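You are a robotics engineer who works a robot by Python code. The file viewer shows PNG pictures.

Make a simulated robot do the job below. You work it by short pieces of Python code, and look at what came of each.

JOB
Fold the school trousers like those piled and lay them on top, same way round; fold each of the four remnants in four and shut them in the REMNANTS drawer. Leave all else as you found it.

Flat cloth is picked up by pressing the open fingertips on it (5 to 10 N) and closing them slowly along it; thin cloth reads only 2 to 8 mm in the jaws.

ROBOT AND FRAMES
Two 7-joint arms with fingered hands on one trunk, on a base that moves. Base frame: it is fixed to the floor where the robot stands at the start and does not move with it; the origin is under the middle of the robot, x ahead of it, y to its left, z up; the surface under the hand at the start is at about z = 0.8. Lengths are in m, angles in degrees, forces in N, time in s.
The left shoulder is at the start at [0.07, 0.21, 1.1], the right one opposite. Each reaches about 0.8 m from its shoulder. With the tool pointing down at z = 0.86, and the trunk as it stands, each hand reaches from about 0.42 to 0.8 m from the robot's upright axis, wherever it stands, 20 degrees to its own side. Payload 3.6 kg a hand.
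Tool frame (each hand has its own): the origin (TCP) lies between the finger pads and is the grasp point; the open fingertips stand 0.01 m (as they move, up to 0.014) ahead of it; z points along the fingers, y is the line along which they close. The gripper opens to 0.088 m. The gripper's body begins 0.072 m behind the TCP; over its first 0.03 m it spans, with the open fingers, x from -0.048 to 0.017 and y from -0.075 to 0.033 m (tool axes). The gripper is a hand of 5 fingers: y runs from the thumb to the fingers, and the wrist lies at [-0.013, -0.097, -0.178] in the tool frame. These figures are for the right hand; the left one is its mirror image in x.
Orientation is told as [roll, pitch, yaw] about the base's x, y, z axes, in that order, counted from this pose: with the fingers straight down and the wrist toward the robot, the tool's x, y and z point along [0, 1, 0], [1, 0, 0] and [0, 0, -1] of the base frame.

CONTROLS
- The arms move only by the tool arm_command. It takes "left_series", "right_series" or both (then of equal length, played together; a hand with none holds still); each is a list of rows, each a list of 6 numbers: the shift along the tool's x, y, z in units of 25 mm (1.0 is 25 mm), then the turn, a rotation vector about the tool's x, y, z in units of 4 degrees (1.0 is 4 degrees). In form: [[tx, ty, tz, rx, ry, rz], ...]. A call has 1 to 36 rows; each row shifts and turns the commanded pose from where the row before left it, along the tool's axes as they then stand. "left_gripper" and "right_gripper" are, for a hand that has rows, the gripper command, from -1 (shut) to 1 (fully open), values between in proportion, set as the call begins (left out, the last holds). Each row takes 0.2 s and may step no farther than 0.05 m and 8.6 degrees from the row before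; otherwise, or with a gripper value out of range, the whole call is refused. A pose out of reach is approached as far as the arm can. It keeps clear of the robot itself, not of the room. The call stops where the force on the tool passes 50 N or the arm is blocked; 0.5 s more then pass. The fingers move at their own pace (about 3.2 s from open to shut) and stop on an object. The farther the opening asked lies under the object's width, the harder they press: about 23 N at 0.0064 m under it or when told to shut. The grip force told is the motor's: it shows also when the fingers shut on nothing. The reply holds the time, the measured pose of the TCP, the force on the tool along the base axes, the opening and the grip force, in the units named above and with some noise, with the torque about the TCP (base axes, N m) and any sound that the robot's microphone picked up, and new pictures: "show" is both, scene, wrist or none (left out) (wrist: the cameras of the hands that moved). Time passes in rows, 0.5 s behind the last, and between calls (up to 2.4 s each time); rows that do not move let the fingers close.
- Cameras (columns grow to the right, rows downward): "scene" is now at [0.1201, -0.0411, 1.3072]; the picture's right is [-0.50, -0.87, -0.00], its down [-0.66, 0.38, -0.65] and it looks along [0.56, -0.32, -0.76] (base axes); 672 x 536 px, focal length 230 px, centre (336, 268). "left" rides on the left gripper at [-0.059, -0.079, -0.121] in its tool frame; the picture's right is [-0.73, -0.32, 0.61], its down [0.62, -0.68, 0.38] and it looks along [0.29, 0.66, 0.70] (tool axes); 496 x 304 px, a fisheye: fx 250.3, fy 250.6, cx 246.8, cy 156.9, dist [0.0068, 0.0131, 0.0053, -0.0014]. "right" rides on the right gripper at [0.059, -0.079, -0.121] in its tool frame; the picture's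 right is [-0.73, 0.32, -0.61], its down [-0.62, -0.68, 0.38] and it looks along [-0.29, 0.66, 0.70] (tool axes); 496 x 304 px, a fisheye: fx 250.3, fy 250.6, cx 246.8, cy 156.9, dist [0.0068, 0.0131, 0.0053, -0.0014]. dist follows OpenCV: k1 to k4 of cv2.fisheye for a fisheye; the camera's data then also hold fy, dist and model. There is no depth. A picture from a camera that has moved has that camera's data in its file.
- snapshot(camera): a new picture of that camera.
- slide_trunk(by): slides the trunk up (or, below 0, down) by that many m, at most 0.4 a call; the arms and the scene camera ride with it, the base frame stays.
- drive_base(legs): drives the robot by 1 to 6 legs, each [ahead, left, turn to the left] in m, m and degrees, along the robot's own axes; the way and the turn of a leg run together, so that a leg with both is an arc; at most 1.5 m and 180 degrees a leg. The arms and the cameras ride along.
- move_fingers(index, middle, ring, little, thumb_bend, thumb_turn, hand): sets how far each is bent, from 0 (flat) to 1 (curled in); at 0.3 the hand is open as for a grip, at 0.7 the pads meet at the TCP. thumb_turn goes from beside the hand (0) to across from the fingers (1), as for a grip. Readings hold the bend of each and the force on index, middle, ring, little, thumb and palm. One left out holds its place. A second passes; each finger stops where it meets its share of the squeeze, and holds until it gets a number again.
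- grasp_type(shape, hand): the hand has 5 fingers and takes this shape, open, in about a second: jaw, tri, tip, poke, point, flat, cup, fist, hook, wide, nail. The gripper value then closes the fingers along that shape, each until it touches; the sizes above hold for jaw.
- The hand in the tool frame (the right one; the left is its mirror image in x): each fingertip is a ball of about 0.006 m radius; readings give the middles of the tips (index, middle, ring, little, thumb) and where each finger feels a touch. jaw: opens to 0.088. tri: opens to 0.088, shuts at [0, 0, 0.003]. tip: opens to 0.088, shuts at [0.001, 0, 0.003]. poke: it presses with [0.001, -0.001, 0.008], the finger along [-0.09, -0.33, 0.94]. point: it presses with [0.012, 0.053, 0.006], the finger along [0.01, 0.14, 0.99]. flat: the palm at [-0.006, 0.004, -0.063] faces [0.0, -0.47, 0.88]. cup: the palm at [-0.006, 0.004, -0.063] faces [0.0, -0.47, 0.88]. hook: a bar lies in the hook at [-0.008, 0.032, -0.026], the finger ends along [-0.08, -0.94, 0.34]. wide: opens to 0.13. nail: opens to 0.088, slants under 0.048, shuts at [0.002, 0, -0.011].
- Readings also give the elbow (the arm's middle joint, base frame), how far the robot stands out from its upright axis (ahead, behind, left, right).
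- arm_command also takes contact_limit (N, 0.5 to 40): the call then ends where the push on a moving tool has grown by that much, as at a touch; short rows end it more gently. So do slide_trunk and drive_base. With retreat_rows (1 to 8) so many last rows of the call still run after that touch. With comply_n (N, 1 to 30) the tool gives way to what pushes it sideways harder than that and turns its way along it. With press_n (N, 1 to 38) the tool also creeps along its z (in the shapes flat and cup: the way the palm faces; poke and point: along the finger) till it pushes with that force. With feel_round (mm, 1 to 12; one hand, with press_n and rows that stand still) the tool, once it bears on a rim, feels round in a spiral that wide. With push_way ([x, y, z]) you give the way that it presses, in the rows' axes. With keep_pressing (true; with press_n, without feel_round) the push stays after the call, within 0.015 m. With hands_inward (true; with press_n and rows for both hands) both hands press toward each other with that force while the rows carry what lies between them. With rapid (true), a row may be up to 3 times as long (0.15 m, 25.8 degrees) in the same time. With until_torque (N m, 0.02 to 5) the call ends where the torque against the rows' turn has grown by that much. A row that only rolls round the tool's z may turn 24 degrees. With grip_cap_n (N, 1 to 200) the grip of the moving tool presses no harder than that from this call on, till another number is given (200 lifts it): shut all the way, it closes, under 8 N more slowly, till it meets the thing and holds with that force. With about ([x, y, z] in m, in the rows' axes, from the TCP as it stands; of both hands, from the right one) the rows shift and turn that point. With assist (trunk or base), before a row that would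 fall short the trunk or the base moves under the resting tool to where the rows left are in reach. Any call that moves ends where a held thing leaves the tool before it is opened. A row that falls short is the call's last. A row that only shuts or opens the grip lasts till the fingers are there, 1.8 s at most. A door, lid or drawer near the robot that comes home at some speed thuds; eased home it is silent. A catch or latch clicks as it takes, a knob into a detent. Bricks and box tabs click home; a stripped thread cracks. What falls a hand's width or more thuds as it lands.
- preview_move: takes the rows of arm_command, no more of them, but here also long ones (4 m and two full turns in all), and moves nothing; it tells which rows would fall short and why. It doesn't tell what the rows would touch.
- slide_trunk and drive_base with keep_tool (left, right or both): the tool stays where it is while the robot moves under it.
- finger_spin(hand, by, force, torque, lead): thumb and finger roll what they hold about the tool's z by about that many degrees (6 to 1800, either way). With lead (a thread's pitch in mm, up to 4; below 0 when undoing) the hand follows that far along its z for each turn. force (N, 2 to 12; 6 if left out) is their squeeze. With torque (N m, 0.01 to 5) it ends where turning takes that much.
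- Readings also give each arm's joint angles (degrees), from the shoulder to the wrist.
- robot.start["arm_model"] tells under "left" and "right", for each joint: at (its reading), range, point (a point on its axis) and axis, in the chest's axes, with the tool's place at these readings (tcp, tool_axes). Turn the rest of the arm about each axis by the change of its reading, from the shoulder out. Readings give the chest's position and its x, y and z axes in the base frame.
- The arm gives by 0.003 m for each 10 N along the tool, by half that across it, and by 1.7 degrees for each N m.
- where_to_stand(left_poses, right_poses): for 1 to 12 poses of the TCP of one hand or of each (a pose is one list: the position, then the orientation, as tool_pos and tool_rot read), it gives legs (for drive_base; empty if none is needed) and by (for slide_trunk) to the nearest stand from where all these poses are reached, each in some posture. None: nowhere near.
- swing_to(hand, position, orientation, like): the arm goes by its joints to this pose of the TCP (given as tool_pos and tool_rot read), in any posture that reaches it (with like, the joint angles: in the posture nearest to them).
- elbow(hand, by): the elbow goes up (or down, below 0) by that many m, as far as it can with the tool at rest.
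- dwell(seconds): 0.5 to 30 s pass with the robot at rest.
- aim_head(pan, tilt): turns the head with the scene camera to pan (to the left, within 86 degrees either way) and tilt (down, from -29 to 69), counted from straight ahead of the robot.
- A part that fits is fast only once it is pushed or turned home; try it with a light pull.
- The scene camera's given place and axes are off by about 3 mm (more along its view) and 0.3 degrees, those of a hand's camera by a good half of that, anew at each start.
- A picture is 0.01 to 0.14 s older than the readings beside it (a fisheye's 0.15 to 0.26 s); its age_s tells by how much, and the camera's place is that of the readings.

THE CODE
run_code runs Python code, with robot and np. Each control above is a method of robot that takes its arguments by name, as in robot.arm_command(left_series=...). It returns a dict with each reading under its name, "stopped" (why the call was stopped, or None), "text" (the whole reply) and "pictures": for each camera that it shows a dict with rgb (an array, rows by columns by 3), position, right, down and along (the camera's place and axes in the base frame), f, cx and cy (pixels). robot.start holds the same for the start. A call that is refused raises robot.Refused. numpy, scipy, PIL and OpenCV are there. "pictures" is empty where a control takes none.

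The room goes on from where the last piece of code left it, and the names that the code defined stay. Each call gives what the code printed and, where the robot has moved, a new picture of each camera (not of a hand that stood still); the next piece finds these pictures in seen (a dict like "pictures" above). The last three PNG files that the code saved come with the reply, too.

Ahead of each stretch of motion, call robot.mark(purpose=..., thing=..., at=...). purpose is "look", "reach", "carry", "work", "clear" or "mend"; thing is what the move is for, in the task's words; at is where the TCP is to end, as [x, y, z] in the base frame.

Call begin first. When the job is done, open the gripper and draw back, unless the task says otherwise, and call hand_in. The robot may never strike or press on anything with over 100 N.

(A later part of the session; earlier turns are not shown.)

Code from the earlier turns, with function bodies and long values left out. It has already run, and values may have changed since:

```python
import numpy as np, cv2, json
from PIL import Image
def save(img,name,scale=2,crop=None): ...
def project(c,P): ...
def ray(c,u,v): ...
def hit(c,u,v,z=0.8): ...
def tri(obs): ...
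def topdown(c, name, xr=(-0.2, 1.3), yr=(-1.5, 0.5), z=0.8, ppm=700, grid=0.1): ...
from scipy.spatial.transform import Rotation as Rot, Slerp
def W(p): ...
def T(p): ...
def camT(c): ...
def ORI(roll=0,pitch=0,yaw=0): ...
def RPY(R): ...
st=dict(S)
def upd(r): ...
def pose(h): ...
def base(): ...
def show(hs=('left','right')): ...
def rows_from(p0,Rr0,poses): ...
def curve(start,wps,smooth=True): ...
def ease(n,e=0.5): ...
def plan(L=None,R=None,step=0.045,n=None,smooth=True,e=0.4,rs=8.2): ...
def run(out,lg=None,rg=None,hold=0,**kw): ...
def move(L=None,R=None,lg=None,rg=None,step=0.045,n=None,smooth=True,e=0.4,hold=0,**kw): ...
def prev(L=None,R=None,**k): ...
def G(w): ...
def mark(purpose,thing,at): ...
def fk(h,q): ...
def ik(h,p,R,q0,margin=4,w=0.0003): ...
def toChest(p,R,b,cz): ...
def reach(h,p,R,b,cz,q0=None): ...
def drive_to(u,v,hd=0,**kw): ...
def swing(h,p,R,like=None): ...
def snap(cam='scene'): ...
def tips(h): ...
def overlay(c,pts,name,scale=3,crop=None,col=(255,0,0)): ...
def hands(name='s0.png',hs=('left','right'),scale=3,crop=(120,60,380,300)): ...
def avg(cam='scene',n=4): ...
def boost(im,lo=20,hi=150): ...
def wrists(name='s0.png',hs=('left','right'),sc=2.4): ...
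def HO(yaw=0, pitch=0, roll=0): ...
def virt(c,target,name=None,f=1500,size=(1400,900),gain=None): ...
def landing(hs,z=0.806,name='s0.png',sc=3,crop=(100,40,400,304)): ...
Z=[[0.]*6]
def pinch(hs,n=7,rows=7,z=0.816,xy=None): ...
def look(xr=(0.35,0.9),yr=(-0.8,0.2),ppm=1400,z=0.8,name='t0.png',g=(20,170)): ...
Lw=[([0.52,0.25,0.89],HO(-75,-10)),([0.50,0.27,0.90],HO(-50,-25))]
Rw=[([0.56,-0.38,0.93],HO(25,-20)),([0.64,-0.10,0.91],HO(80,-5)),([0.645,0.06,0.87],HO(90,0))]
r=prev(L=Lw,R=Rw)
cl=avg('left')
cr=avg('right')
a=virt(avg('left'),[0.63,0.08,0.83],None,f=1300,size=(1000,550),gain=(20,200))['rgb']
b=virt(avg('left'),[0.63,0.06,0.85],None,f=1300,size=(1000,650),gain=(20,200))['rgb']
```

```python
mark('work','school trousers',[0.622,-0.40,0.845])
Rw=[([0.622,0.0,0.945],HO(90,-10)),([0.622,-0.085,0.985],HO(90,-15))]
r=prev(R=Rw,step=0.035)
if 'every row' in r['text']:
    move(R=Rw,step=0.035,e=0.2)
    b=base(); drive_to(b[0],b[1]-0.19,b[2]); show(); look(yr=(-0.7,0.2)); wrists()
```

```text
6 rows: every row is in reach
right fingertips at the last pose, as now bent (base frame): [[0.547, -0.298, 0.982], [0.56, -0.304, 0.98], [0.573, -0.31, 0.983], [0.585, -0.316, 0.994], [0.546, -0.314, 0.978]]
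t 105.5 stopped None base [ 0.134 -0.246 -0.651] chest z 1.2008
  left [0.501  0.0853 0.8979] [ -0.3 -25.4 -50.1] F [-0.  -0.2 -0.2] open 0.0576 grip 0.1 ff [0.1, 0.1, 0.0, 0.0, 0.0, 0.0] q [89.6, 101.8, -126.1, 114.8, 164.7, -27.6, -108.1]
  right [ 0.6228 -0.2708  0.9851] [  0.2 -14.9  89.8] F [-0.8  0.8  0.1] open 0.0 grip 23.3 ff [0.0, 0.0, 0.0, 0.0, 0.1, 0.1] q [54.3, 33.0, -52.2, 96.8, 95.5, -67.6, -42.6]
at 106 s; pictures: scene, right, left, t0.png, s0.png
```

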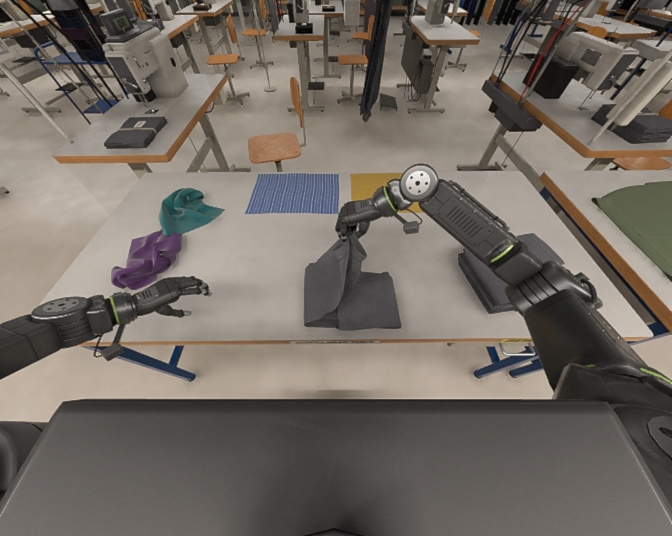

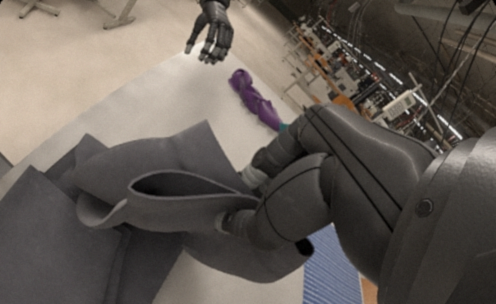

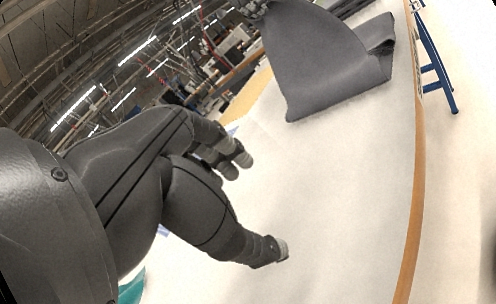

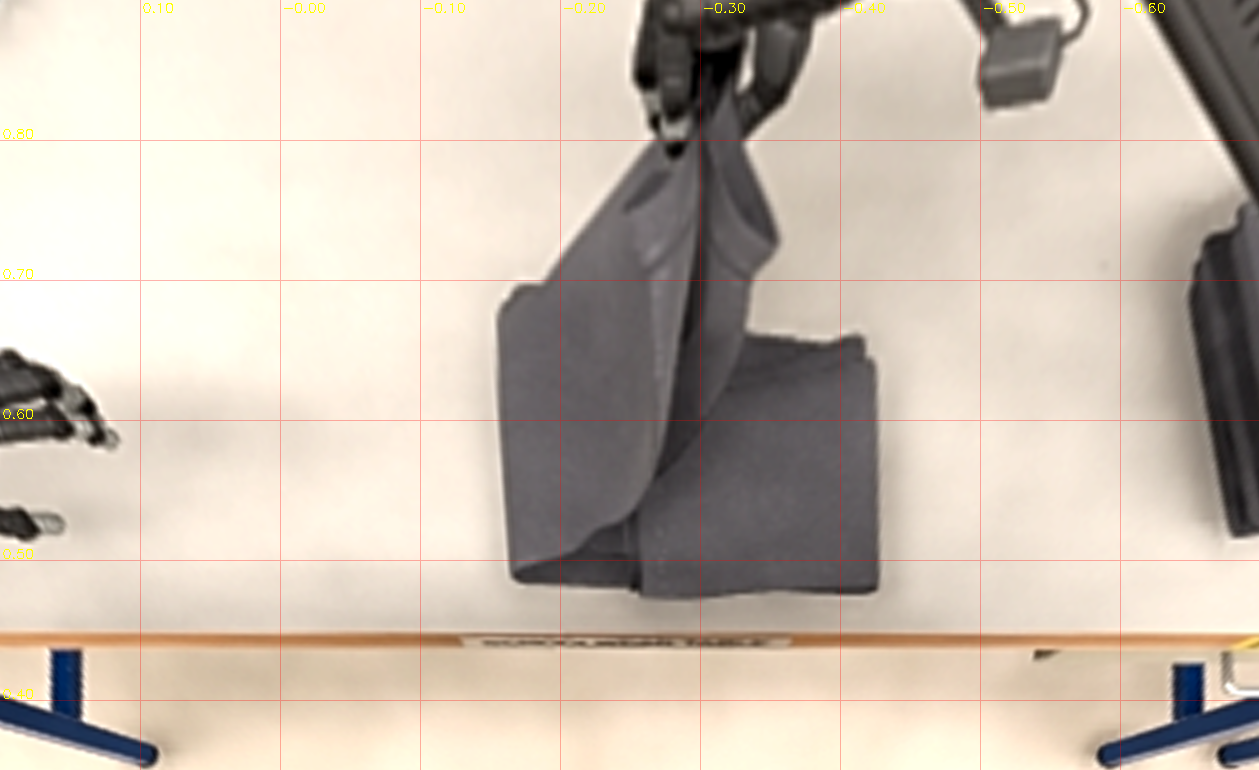

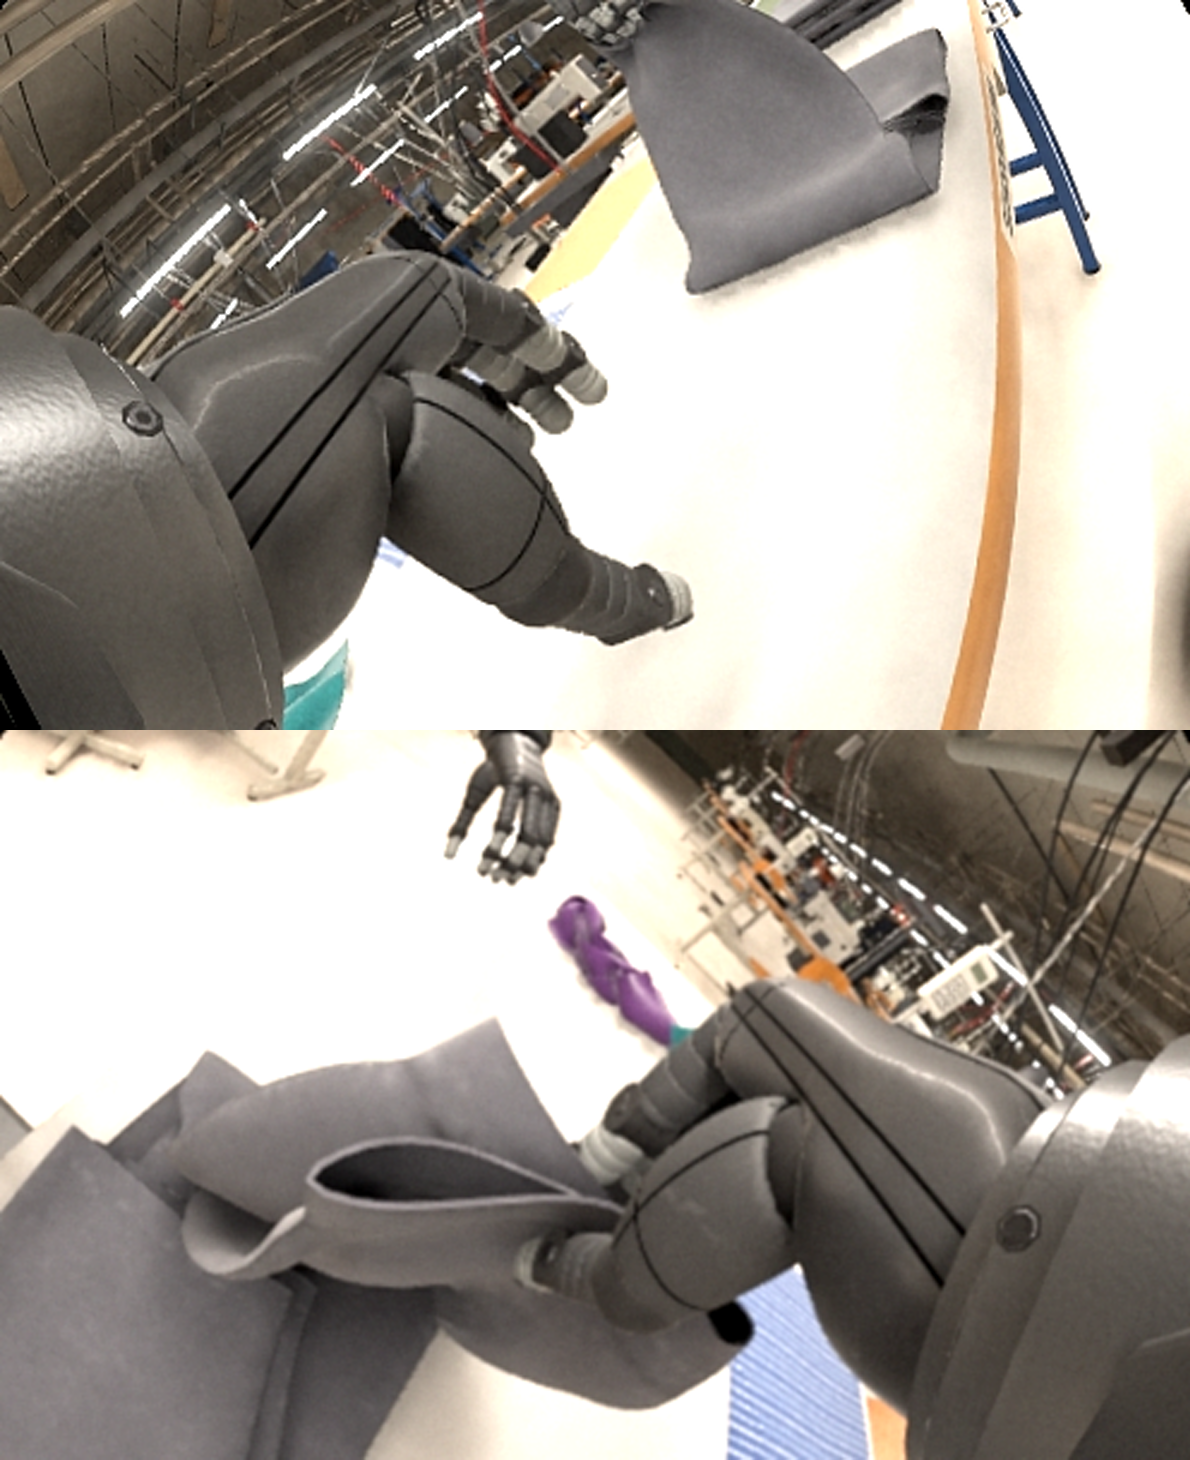

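```python
Rw=[([0.623,-0.34,0.93],HO(90,-28)),([0.623,-0.384,0.858],HO(90,-40))]
r=prev(R=Rw,step=0.03)
for w in Rw: print(reach('right',w[0],w[1],base(),1.2,st['right_joint angles']))
if 'every row' in r['text']:
    move(R=Rw,step=0.03); show(); look(yr=(-0.7,0.2)); wrists()
```

```text
7 rows: every row is in reach
right fingertips at the last pose, as now bent (base frame): [[0.44, -0.579, 0.855], [0.453, -0.584, 0.853], [0.466, -0.591, 0.856], [0.476, -0.602, 0.865], [0.44, -0.591, 0.845]]
(array([ 38.,  38., -41.,  89., 110., -67., -69.]), np.float64(0.0), array([ 0.24, -0.38,  1.02]))
(array([ 30.,  33., -32.,  69., 120., -77., -93.]), np.float64(0.0), array([ 0.22, -0.36,  0.98]))
t 108.1 stopped None base [ 0.134 -0.247 -0.651] chest z 1.201
  left [0.501  0.0822 0.899 ] [ -0.1 -25.2 -50.2] F [-0.3 -0.  -0.7] open 0.0576 grip 0.0 ff [0.1, 0.0, 0.1, 0.1, 0.0, 0.1] q [89.7, 101.7, -126.2, 114.8, 164.8, -27.6, -108.2]
  right [ 0.6222 -0.3868  0.8572] [ -0.1 -40.2  89.8] F [0.2 0.1 0.3] open 0.0 grip 23.5 ff [0.1, 0.1, 0.0, 0.0, 0.0, 0.1] q [31.6, 37.0, -39.1, 70.3, 126.7, -72.9, -95.5]
at 108 s; pictures: scene, right, t0.png, s0.png
```

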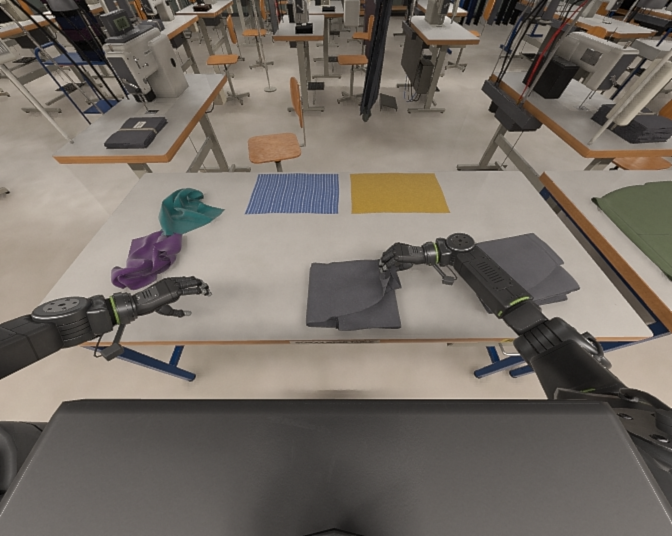

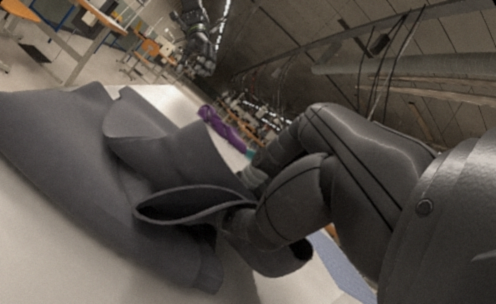

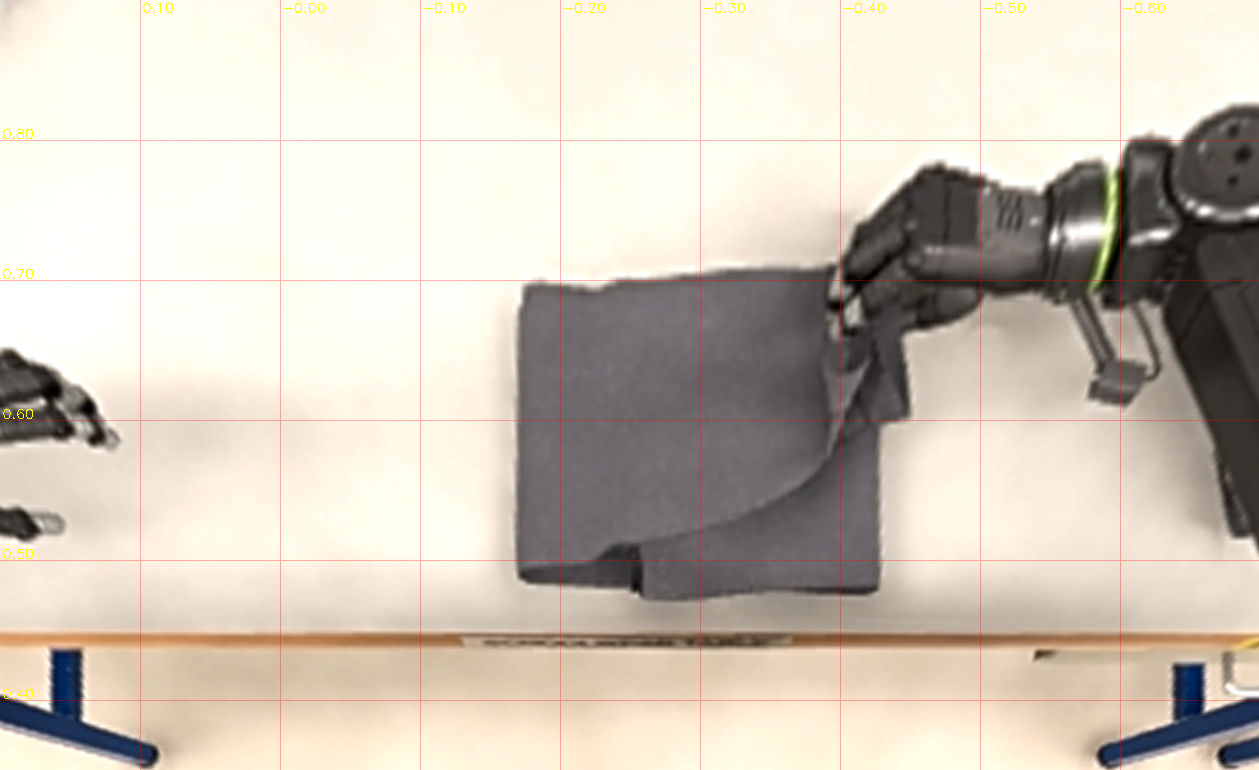

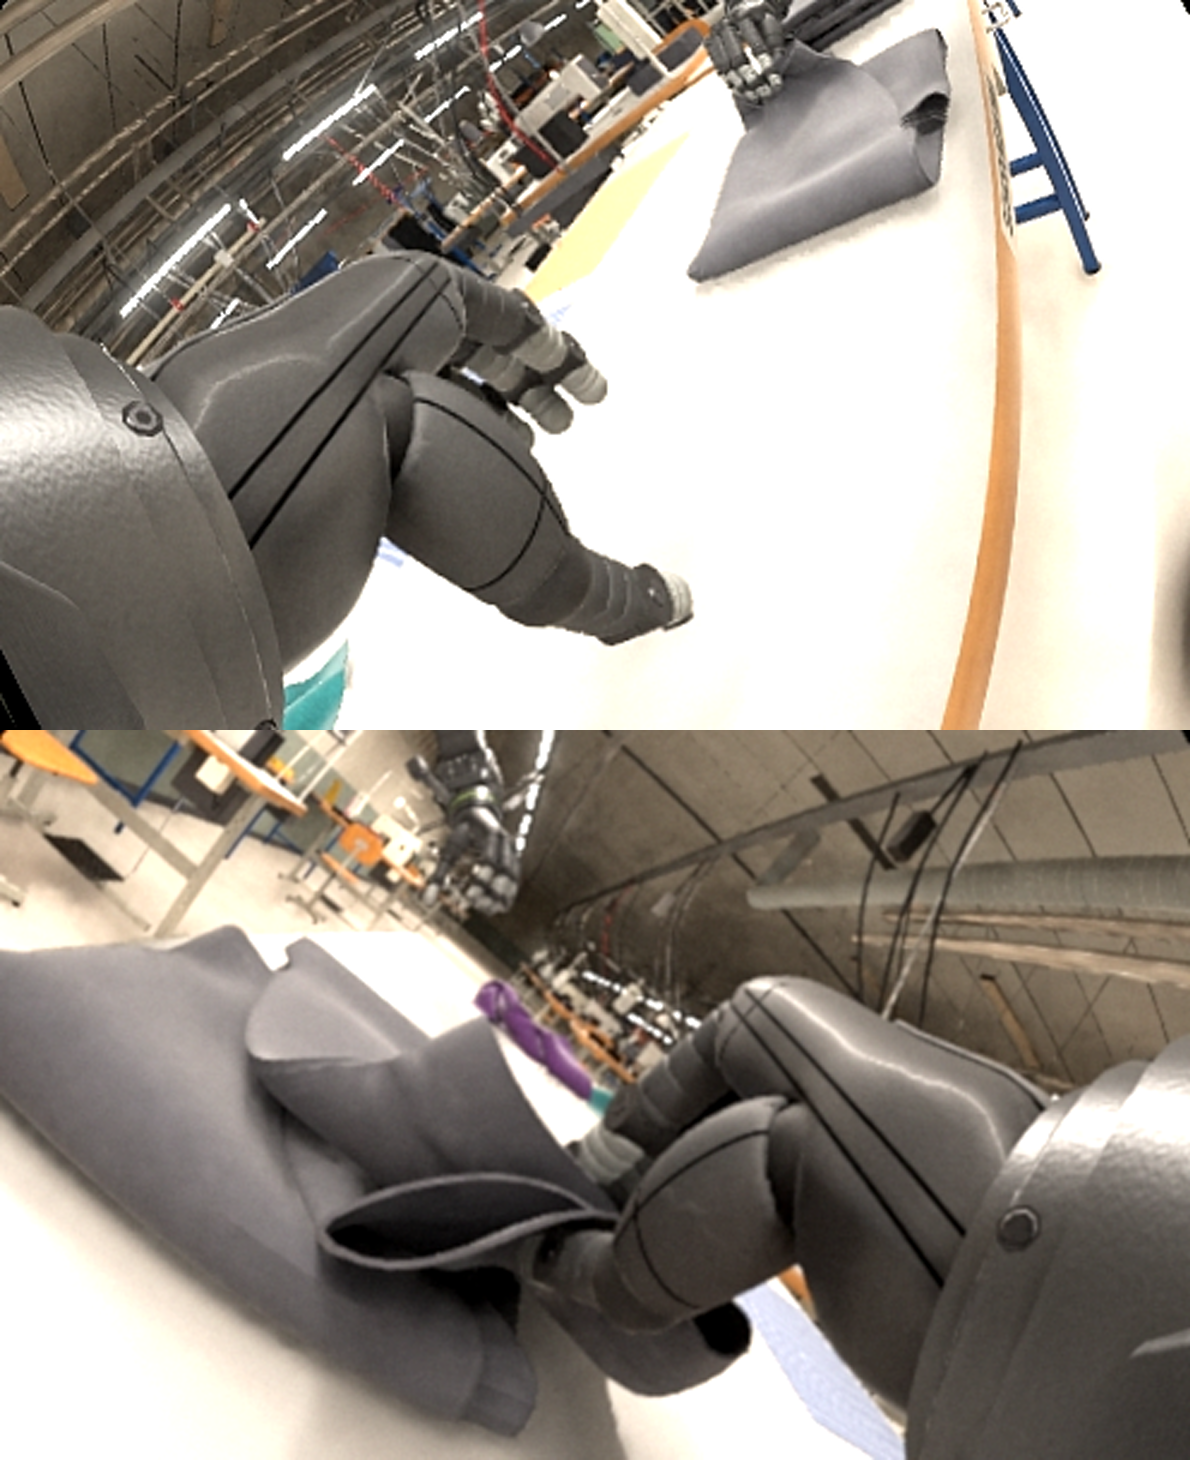

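```python
mark('clear','school trousers',[0.623,-0.50,0.87])
upd(robot.arm_command(right_series=Z*4,right_gripper=G(0.04)))
Rw=[([0.623,-0.425,0.853],HO(90,-25)),([0.623,-0.475,0.848],HO(90,-10)),([0.62,-0.50,0.875],HO(90,-8))]
r=prev(R=Rw,step=0.025)
if 'every row' in r['text']:
    move(R=Rw,step=0.025,hold=1); show(); look(yr=(-1.0,0.0),z=0.815); wrists()
```

```text
8 rows: every row is in reach
right fingertips at the last pose, as now bent (base frame): [[0.407, -0.662, 0.875], [0.42, -0.666, 0.875], [0.433, -0.672, 0.878], [0.445, -0.676, 0.889], [0.393, -0.712, 0.868]]
t 112.5 stopped None base [ 0.134 -0.247 -0.651] chest z 1.201
  left [0.501  0.0818 0.8992] [ -0.1 -25.2 -50.2] F [-0.4  0.  -0.7] open 0.0576 grip 0.1 ff [0.1, 0.0, 0.1, 0.0, 0.0, 0.0] q [89.7, 101.7, -126.2, 114.8, 164.8, -27.6, -108.2]
  right [ 0.6206 -0.4998  0.8753] [ 0.3 -8.2 90. ] F [-0.3 -0.   0.1] open 0.0389 grip 0.0 ff [0.0, 0.0, 0.1, 0.0, 0.0, 0.1] q [46.2, 54.4, -54.3, 82.1, 111.2, -72.0, -79.0]
at 113 s; pictures: scene, right, t0.png, s0.png
```

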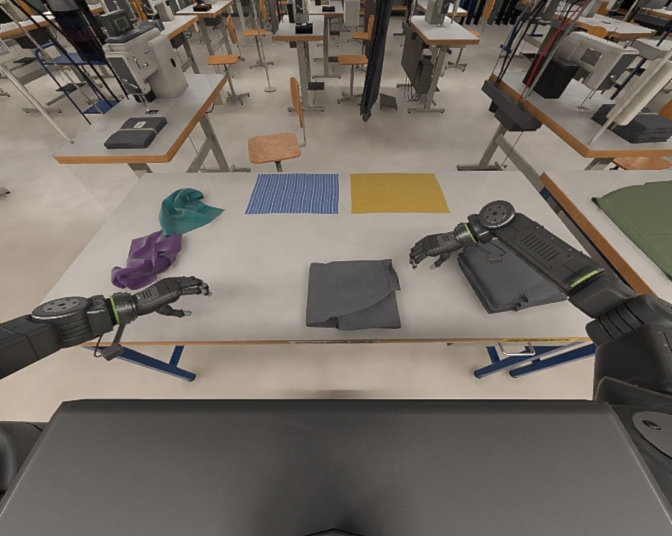

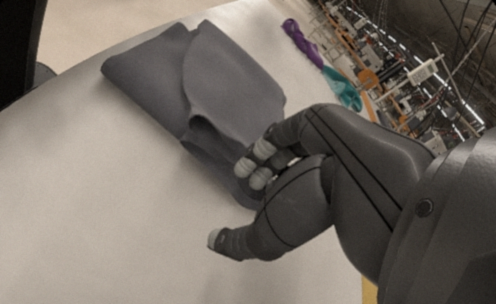

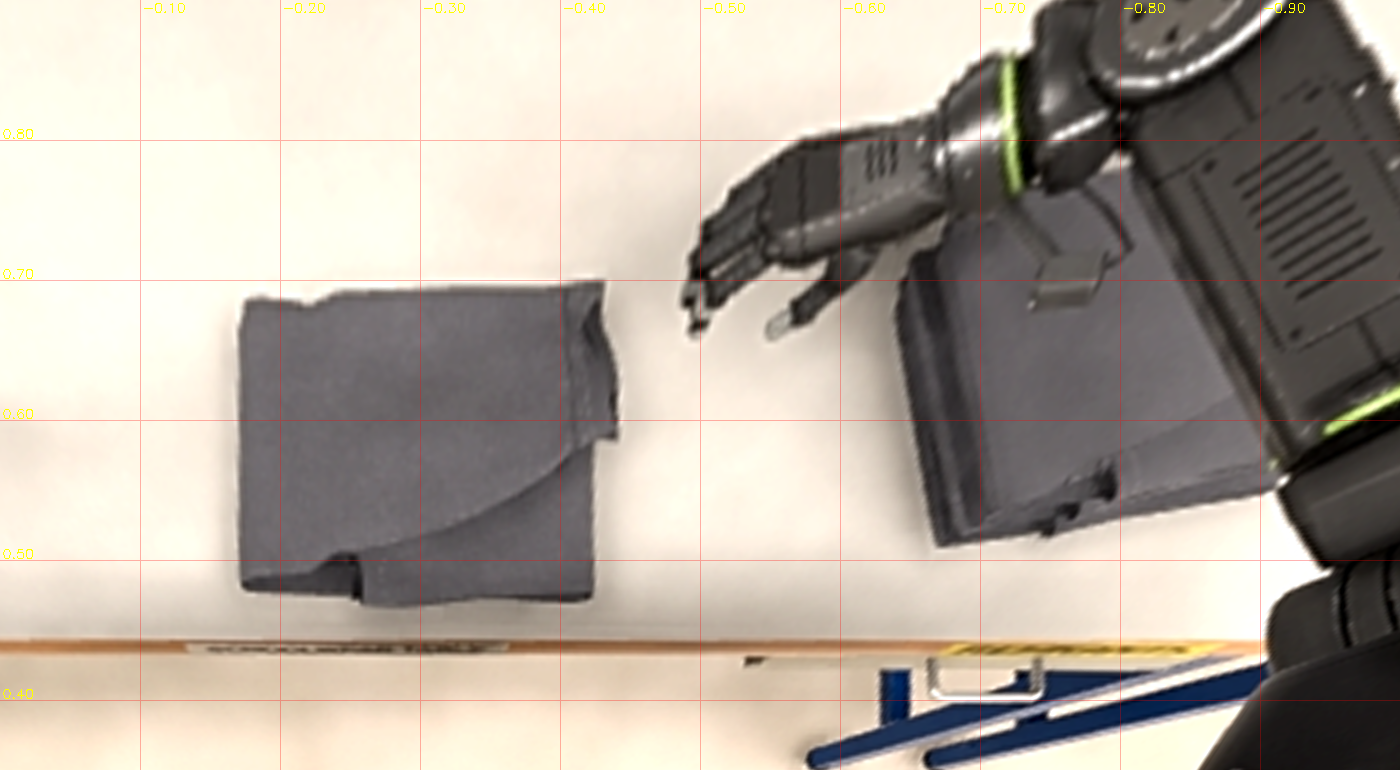

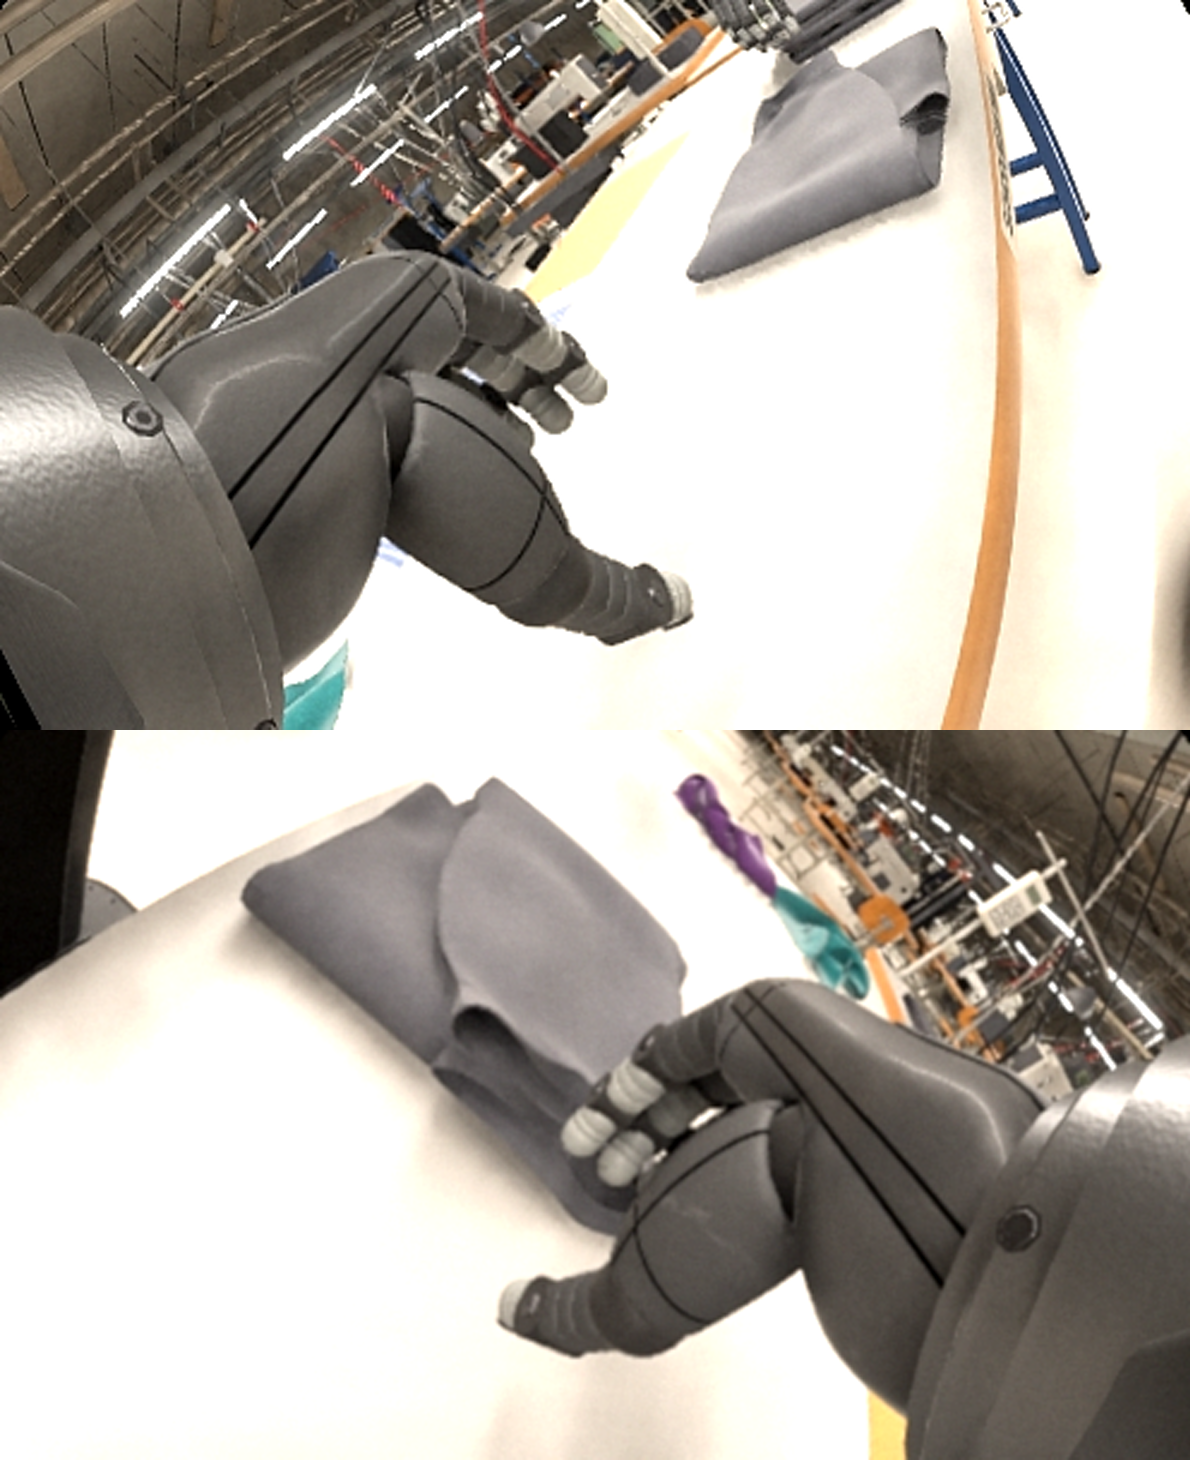

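```python
cl=avg('left'); cr=avg('right')
print('left fold',[np.round(hit(cl,u/2.4,v/2.4,0.806),3) for u,v in ((697,279),(820,235),(936,186))])
print('right fold',[np.round(hit(cr,u/2.4,(v-730)/2.4,0.808),3) for u,v in ((243,895),(330,975),(425,1058))])
print('waist',[np.round(hit(cr,u/2.4,(v-730)/2.4,0.825),3) for u,v in ((435,1072),(520,1160),(590,1228))])
mark('reach','school trousers',[0.575,-0.18,0.822])
Lw=[([0.55,-0.04,0.885],HO(-80,-25)),([0.575,-0.155,0.85],HO(-90,-25))]
Rw=[([0.612,-0.49,0.868],HO(90,-15)),([0.608,-0.47,0.85],HO(90,-25))]
r=prev(L=Lw,R=Rw,step=0.035)
if 'every row' in r['text']:
    move(L=Lw,R=Rw,step=0.035,lg=G(0.052),rg=G(0.056)); show(); look(yr=(-0.8,0.1),z=0.815); wrists()
    print(np.round(tips('left'),3),np.round(tips('right'),3))
```

```text
left fold [array([ 0.681, -0.185,  0.806]), array([ 0.562, -0.175,  0.806]), array([ 0.477, -0.178,  0.806])]
right fold [array([ 0.464, -0.417,  0.808]), array([ 0.517, -0.419,  0.808]), array([ 0.569, -0.42 ,  0.808])]
waist [array([ 0.574, -0.439,  0.825]), array([ 0.619, -0.447,  0.825]), array([ 0.656, -0.453,  0.825])]
9 rows: left hand would fall short: row 3 (row 3: joint 3, 5 at its end (1 is at the shoulder); short by 0.016 m and 4.0 degrees; another posture of the arm reaches the last pose; with assist the robot looks for a place from which the rows are in reach)
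left fingertips at the last pose, as now bent (base frame): [[0.466, -0.378, 0.861], [0.479, -0.383, 0.861], [0.493, -0.387, 0.864], [0.506, -0.388, 0.875], [0.493, -0.321, 0.832]]
right fingertips at the last pose, as now bent (base frame): [[0.405, -0.631, 0.858], [0.418, -0.635, 0.858], [0.431, -0.642, 0.86], [0.442, -0.648, 0.87], [0.393, -0.677, 0.835]]
at 113 s; pictures: scene
```

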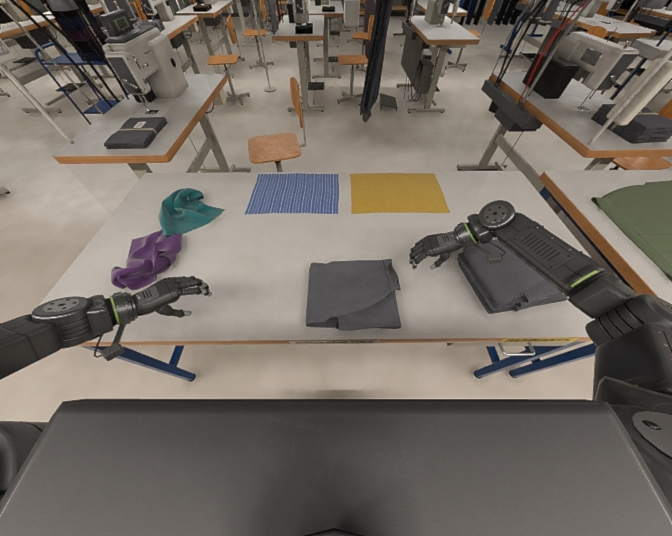

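```python
def jpath(h,q1,n=9):
    q0=np.array(st[h+'_joint angles']); b=base(); cz=st['chest position'][2]
    Rb=Rot.from_euler('z',b[2],degrees=True).as_matrix(); o=np.array([b[0],b[1],cz])
    for a in np.linspace(0,1,n):
        p,R,pts,_=fk(h,q0+(np.array(q1)-q0)*a)
        print('  tcp',np.round(Rb@p+o,3),'rpy',np.round(RPY(Rb@R)),'wrist',np.round(Rb@pts[5]+o,2),'elbow',np.round(Rb@pts[3]+o,2))
q,e,el=reach('left',[0.565,-0.11,0.89],HO(-90,-20),base(),1.2,[30,45,-42,88,110,-68,-80]); print(q,e,el)
jpath('left',q)
```

```text
[ 29.  51. -41. 103. 107. -62. -67.] 0.0 [0.19 0.44 1.03]
  tcp [0.5   0.085 0.9  ] rpy [  0. -25. -50.] wrist [0.41 0.22 1.02] elbow [0.17 0.27 1.18]
  tcp [0.514 0.063 0.908] rpy [  2. -23. -61.] wrist [0.44 0.21 1.03] elbow [0.2  0.27 1.19]
  tcp [0.525 0.035 0.911] rpy [  3. -21. -71.] wrist [0.48 0.18 1.04] elbow [0.24 0.27 1.18]
  tcp [0.534 0.003 0.912] rpy [  3. -20. -80.] wrist [0.51 0.15 1.05] elbow [0.27 0.26 1.17]
  tcp [ 0.541 -0.029  0.91 ] rpy [  3. -19. -87.] wrist [0.53 0.12 1.05] elbow [0.3  0.26 1.15]
  tcp [ 0.547 -0.059  0.908] rpy [  3. -19. -92.] wrist [0.55 0.09 1.05] elbow [0.32 0.24 1.13]
  tcp [ 0.553 -0.085  0.906] rpy [  3. -19. -94.] wrist [0.57 0.06 1.04] elbow [0.33 0.23 1.1 ]
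  tcp [ 0.559 -0.104  0.902] rpy [  2. -20. -94.] wrist [0.57 0.05 1.04] elbow [0.33 0.21 1.06]
  tcp [ 0.566 -0.115  0.895] rpy [  1. -21. -91.] wrist [0.58 0.04 1.03] elbow [0.33 0.19 1.03]
at 113 s; pictures: none, as the robot has not moved
```

```python
mark('reach','school trousers',[0.575,-0.18,0.822])
swing('left',[0.565,-0.11,0.89],HO(-90,-20),q); show(('left',))
Lw=[([0.572,-0.165,0.85],HO(-90,-25))]
Rw=[([0.61,-0.485,0.866],HO(90,-17)),([0.606,-0.468,0.848],HO(90,-25))]
r=prev(L=Lw,R=Rw,step=0.03)
if 'every row' in r['text']:
    move(L=Lw,R=Rw,step=0.03,lg=G(0.052),rg=G(0.056),hold=1); show(); look(yr=(-0.8,0.1),z=0.815); wrists()
    print(np.round(tips('left'),3),np.round(tips('right'),3))
```

```text
t 115.0 stopped None base [ 0.134 -0.247 -0.651] chest z 1.2006
  left [ 0.5647 -0.1102  0.89  ] [ -0.  -19.9 -89.9] F [ 0.1  1.7 -0.8] open 0.0576 grip 0.1 ff [0.0, 0.0, 0.0, 0.0, 0.1, 0.0] q [27.2, 51.4, -39.0, 103.1, 106.4, -63.1, -67.0]
3 rows: every row is in reach
left fingertips at the last pose, as now bent (base frame): [[0.46, -0.386, 0.861], [0.473, -0.391, 0.862], [0.486, -0.395, 0.864], [0.5, -0.396, 0.875], [0.487, -0.329, 0.832]]
right fingertips at the last pose, as now bent (base frame): [[0.404, -0.628, 0.856], [0.417, -0.633, 0.856], [0.43, -0.639, 0.859], [0.441, -0.646, 0.869], [0.392, -0.674, 0.834]]
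t 116.5 stopped None base [ 0.134 -0.247 -0.651] chest z 1.2006
  left [ 0.5726 -0.1651  0.8502] [  0.1 -25.1 -90.1] F [ 0.   1.9 -0.6] open 0.0508 grip 0.1 ff [0.0, 0.0, 0.0, 0.0, 0.1, 0.1] q [25.8, 41.4, -41.7, 95.9, 104.4, -59.5, -72.2]
  right [ 0.6062 -0.4683  0.8482] [ -0.2 -24.7  90.2] F [-0.3 -0.4  0.7] open 0.0574 grip 0.0 ff [0.0, 0.0, 0.0, 0.0, 0.0, 0.0] q [36.4, 50.9, -49.2, 76.7, 124.9, -70.2, -93.0]
[[ 0.568 -0.195  0.861]
 [ 0.581 -0.195  0.861]
 [ 0.595 -0.195  0.864]
 [ 0.608 -0.189  0.871]
 [ 0.573 -0.136  0.835]] [[ 0.602 -0.436  0.859]
 [ 0.615 -0.436  0.86 ]
 [ 0.63  -0.438  0.863]
 [ 0.641 -0.441  0.872]
 [ 0.605 -0.499  0.83 ]]
at 116 s; pictures: scene, right, left, t0.png, s0.png
```

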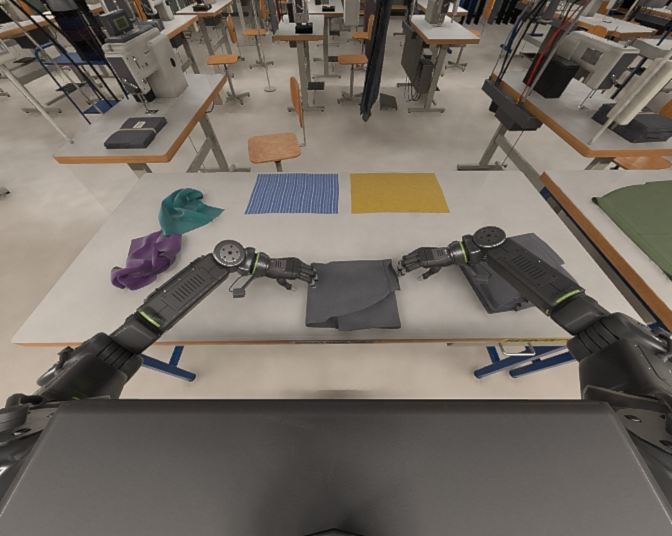

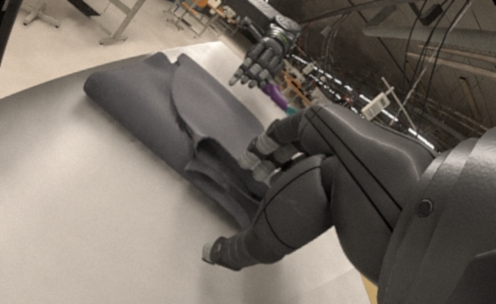

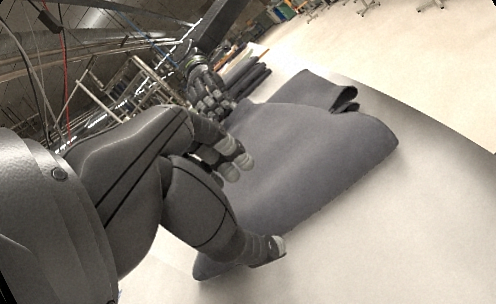

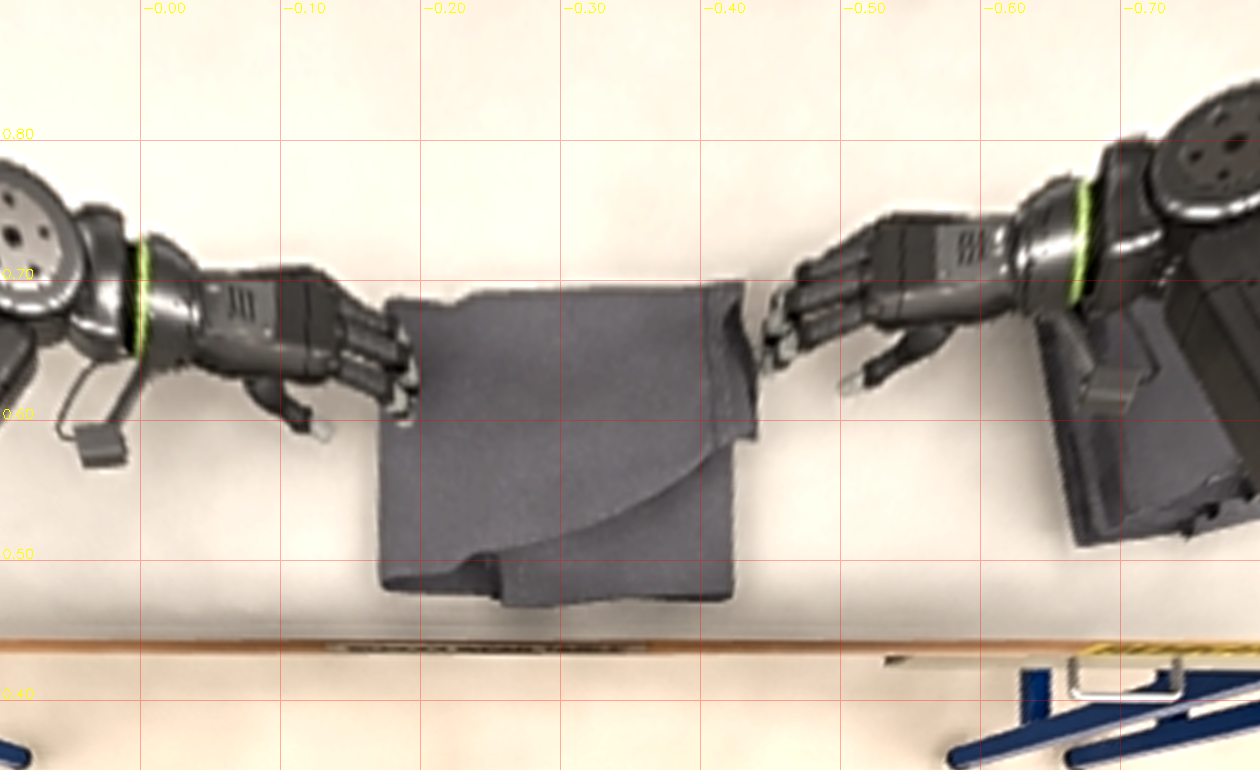

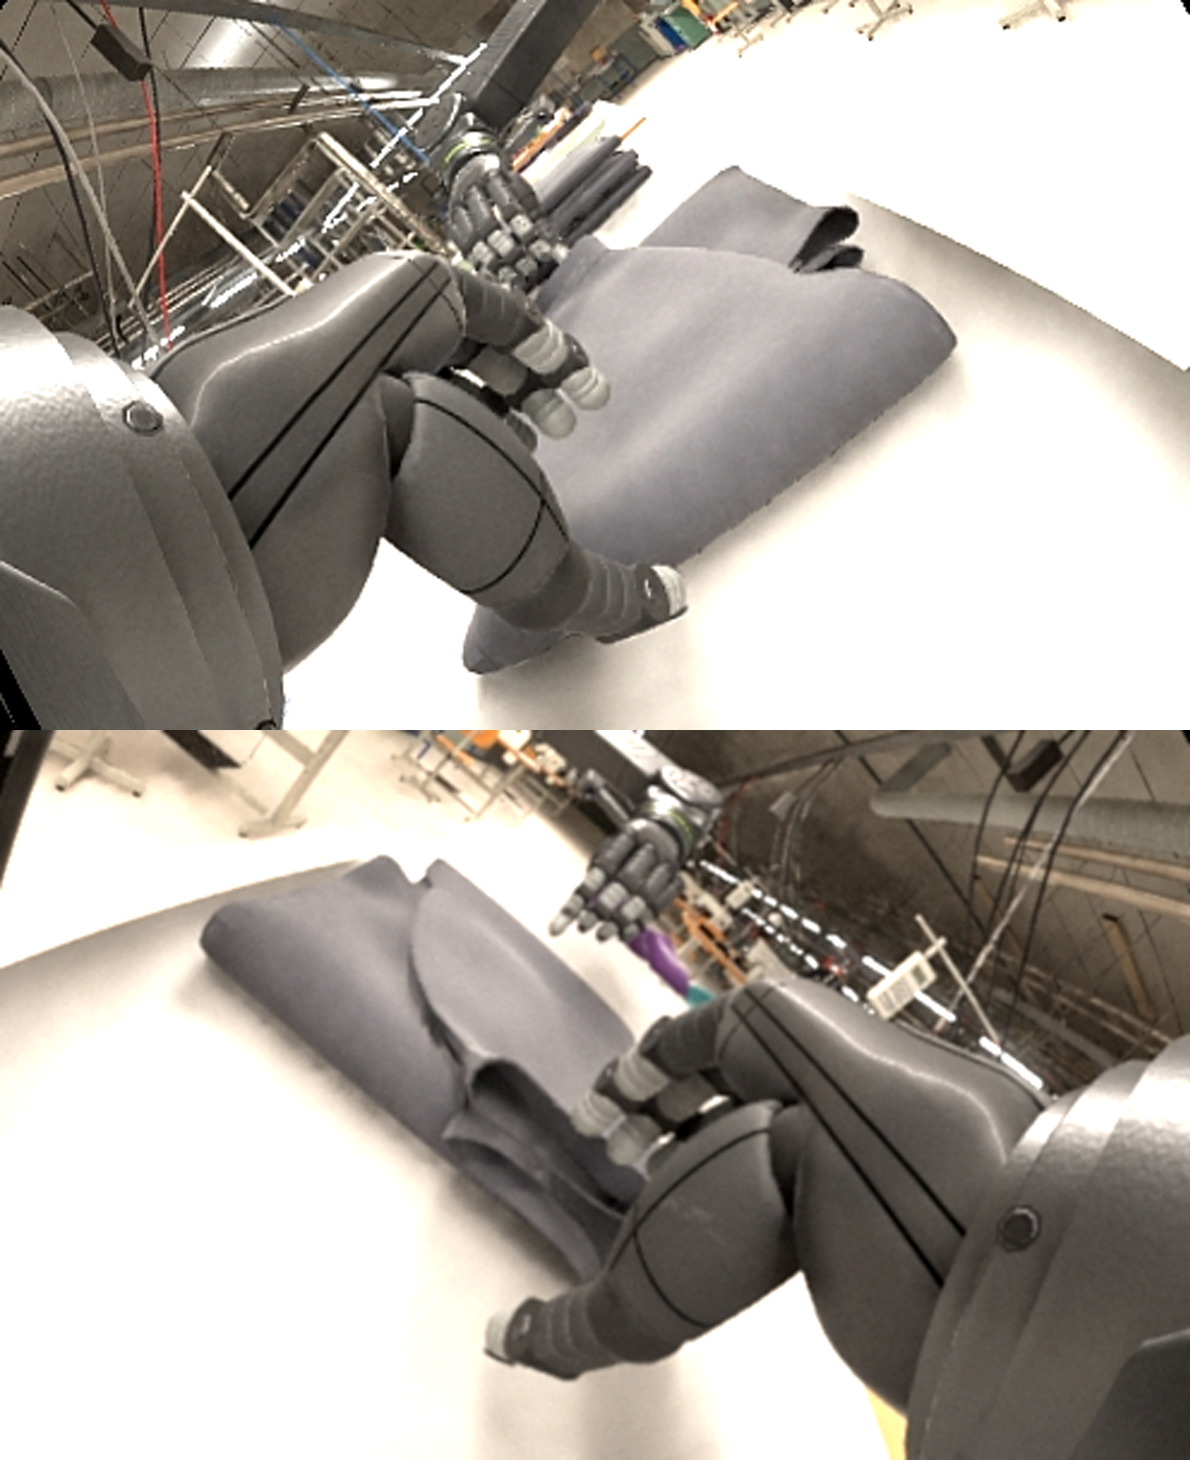

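```python
Lw=[([0.572,-0.178,0.842],HO(-90,-33)),([0.572,-0.187,0.8315],HO(-90,-35)),([0.572,-0.209,0.831],HO(-90,-35))]
Rw=[([0.604,-0.438,0.848],HO(90,-33)),([0.603,-0.427,0.8335],HO(90,-35)),([0.603,-0.384,0.833],HO(90,-35))]
r=prev(L=Lw,R=Rw,step=0.015,smooth=False)
if 'every row' in r['text']:
    move(L=Lw,R=Rw,step=0.015,smooth=False); show(); print(np.round(tips('left'),3),np.round(tips('right'),3)); wrists(); look(yr=(-0.8,0.1),z=0.815)
```

```text
9 rows: every row is in reach
left fingertips at the last pose, as now bent (base frame): [[0.445, -0.423, 0.847], [0.458, -0.428, 0.847], [0.472, -0.432, 0.85], [0.485, -0.43, 0.856], [0.469, -0.374, 0.81]]
right fingertips at the last pose, as now bent (base frame): [[0.433, -0.543, 0.85], [0.446, -0.548, 0.85], [0.458, -0.555, 0.852], [0.468, -0.564, 0.861], [0.417, -0.598, 0.81]]
t 119.2 stopped None base [ 0.134 -0.247 -0.651] chest z 1.2009
  left [ 0.5719 -0.2089  0.8309] [ -0.1 -35.  -90.2] F [-0.1  3.3 -0.9] open 0.0545 grip 0.1 ff [0.1, 0.0, 0.1, 0.0, 0.0, 0.0] q [22.2, 32.9, -39.8, 88.1, 109.9, -58.9, -82.8]
  right [ 0.603  -0.3836  0.8328] [ -0.  -34.8  89.9] F [-1.7  0.1  1.1] open 0.0547 grip 0.1 ff [0.1, 0.0, 0.0, 0.0, 0.0, 0.0] q [32.4, 41.7, -48.5, 75.9, 128.0, -65.0, -95.9]
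[[ 0.567 -0.237  0.847]
 [ 0.58  -0.236  0.847]
 [ 0.595 -0.236  0.849]
 [ 0.607 -0.229  0.856]
 [ 0.572 -0.183  0.81 ]] [[ 0.599 -0.354  0.849]
 [ 0.612 -0.354  0.85 ]
 [ 0.627 -0.356  0.853]
 [ 0.638 -0.361  0.86 ]
 [ 0.603 -0.411  0.811]]
at 119 s; pictures: scene, right, left, s0.png, t0.png
```

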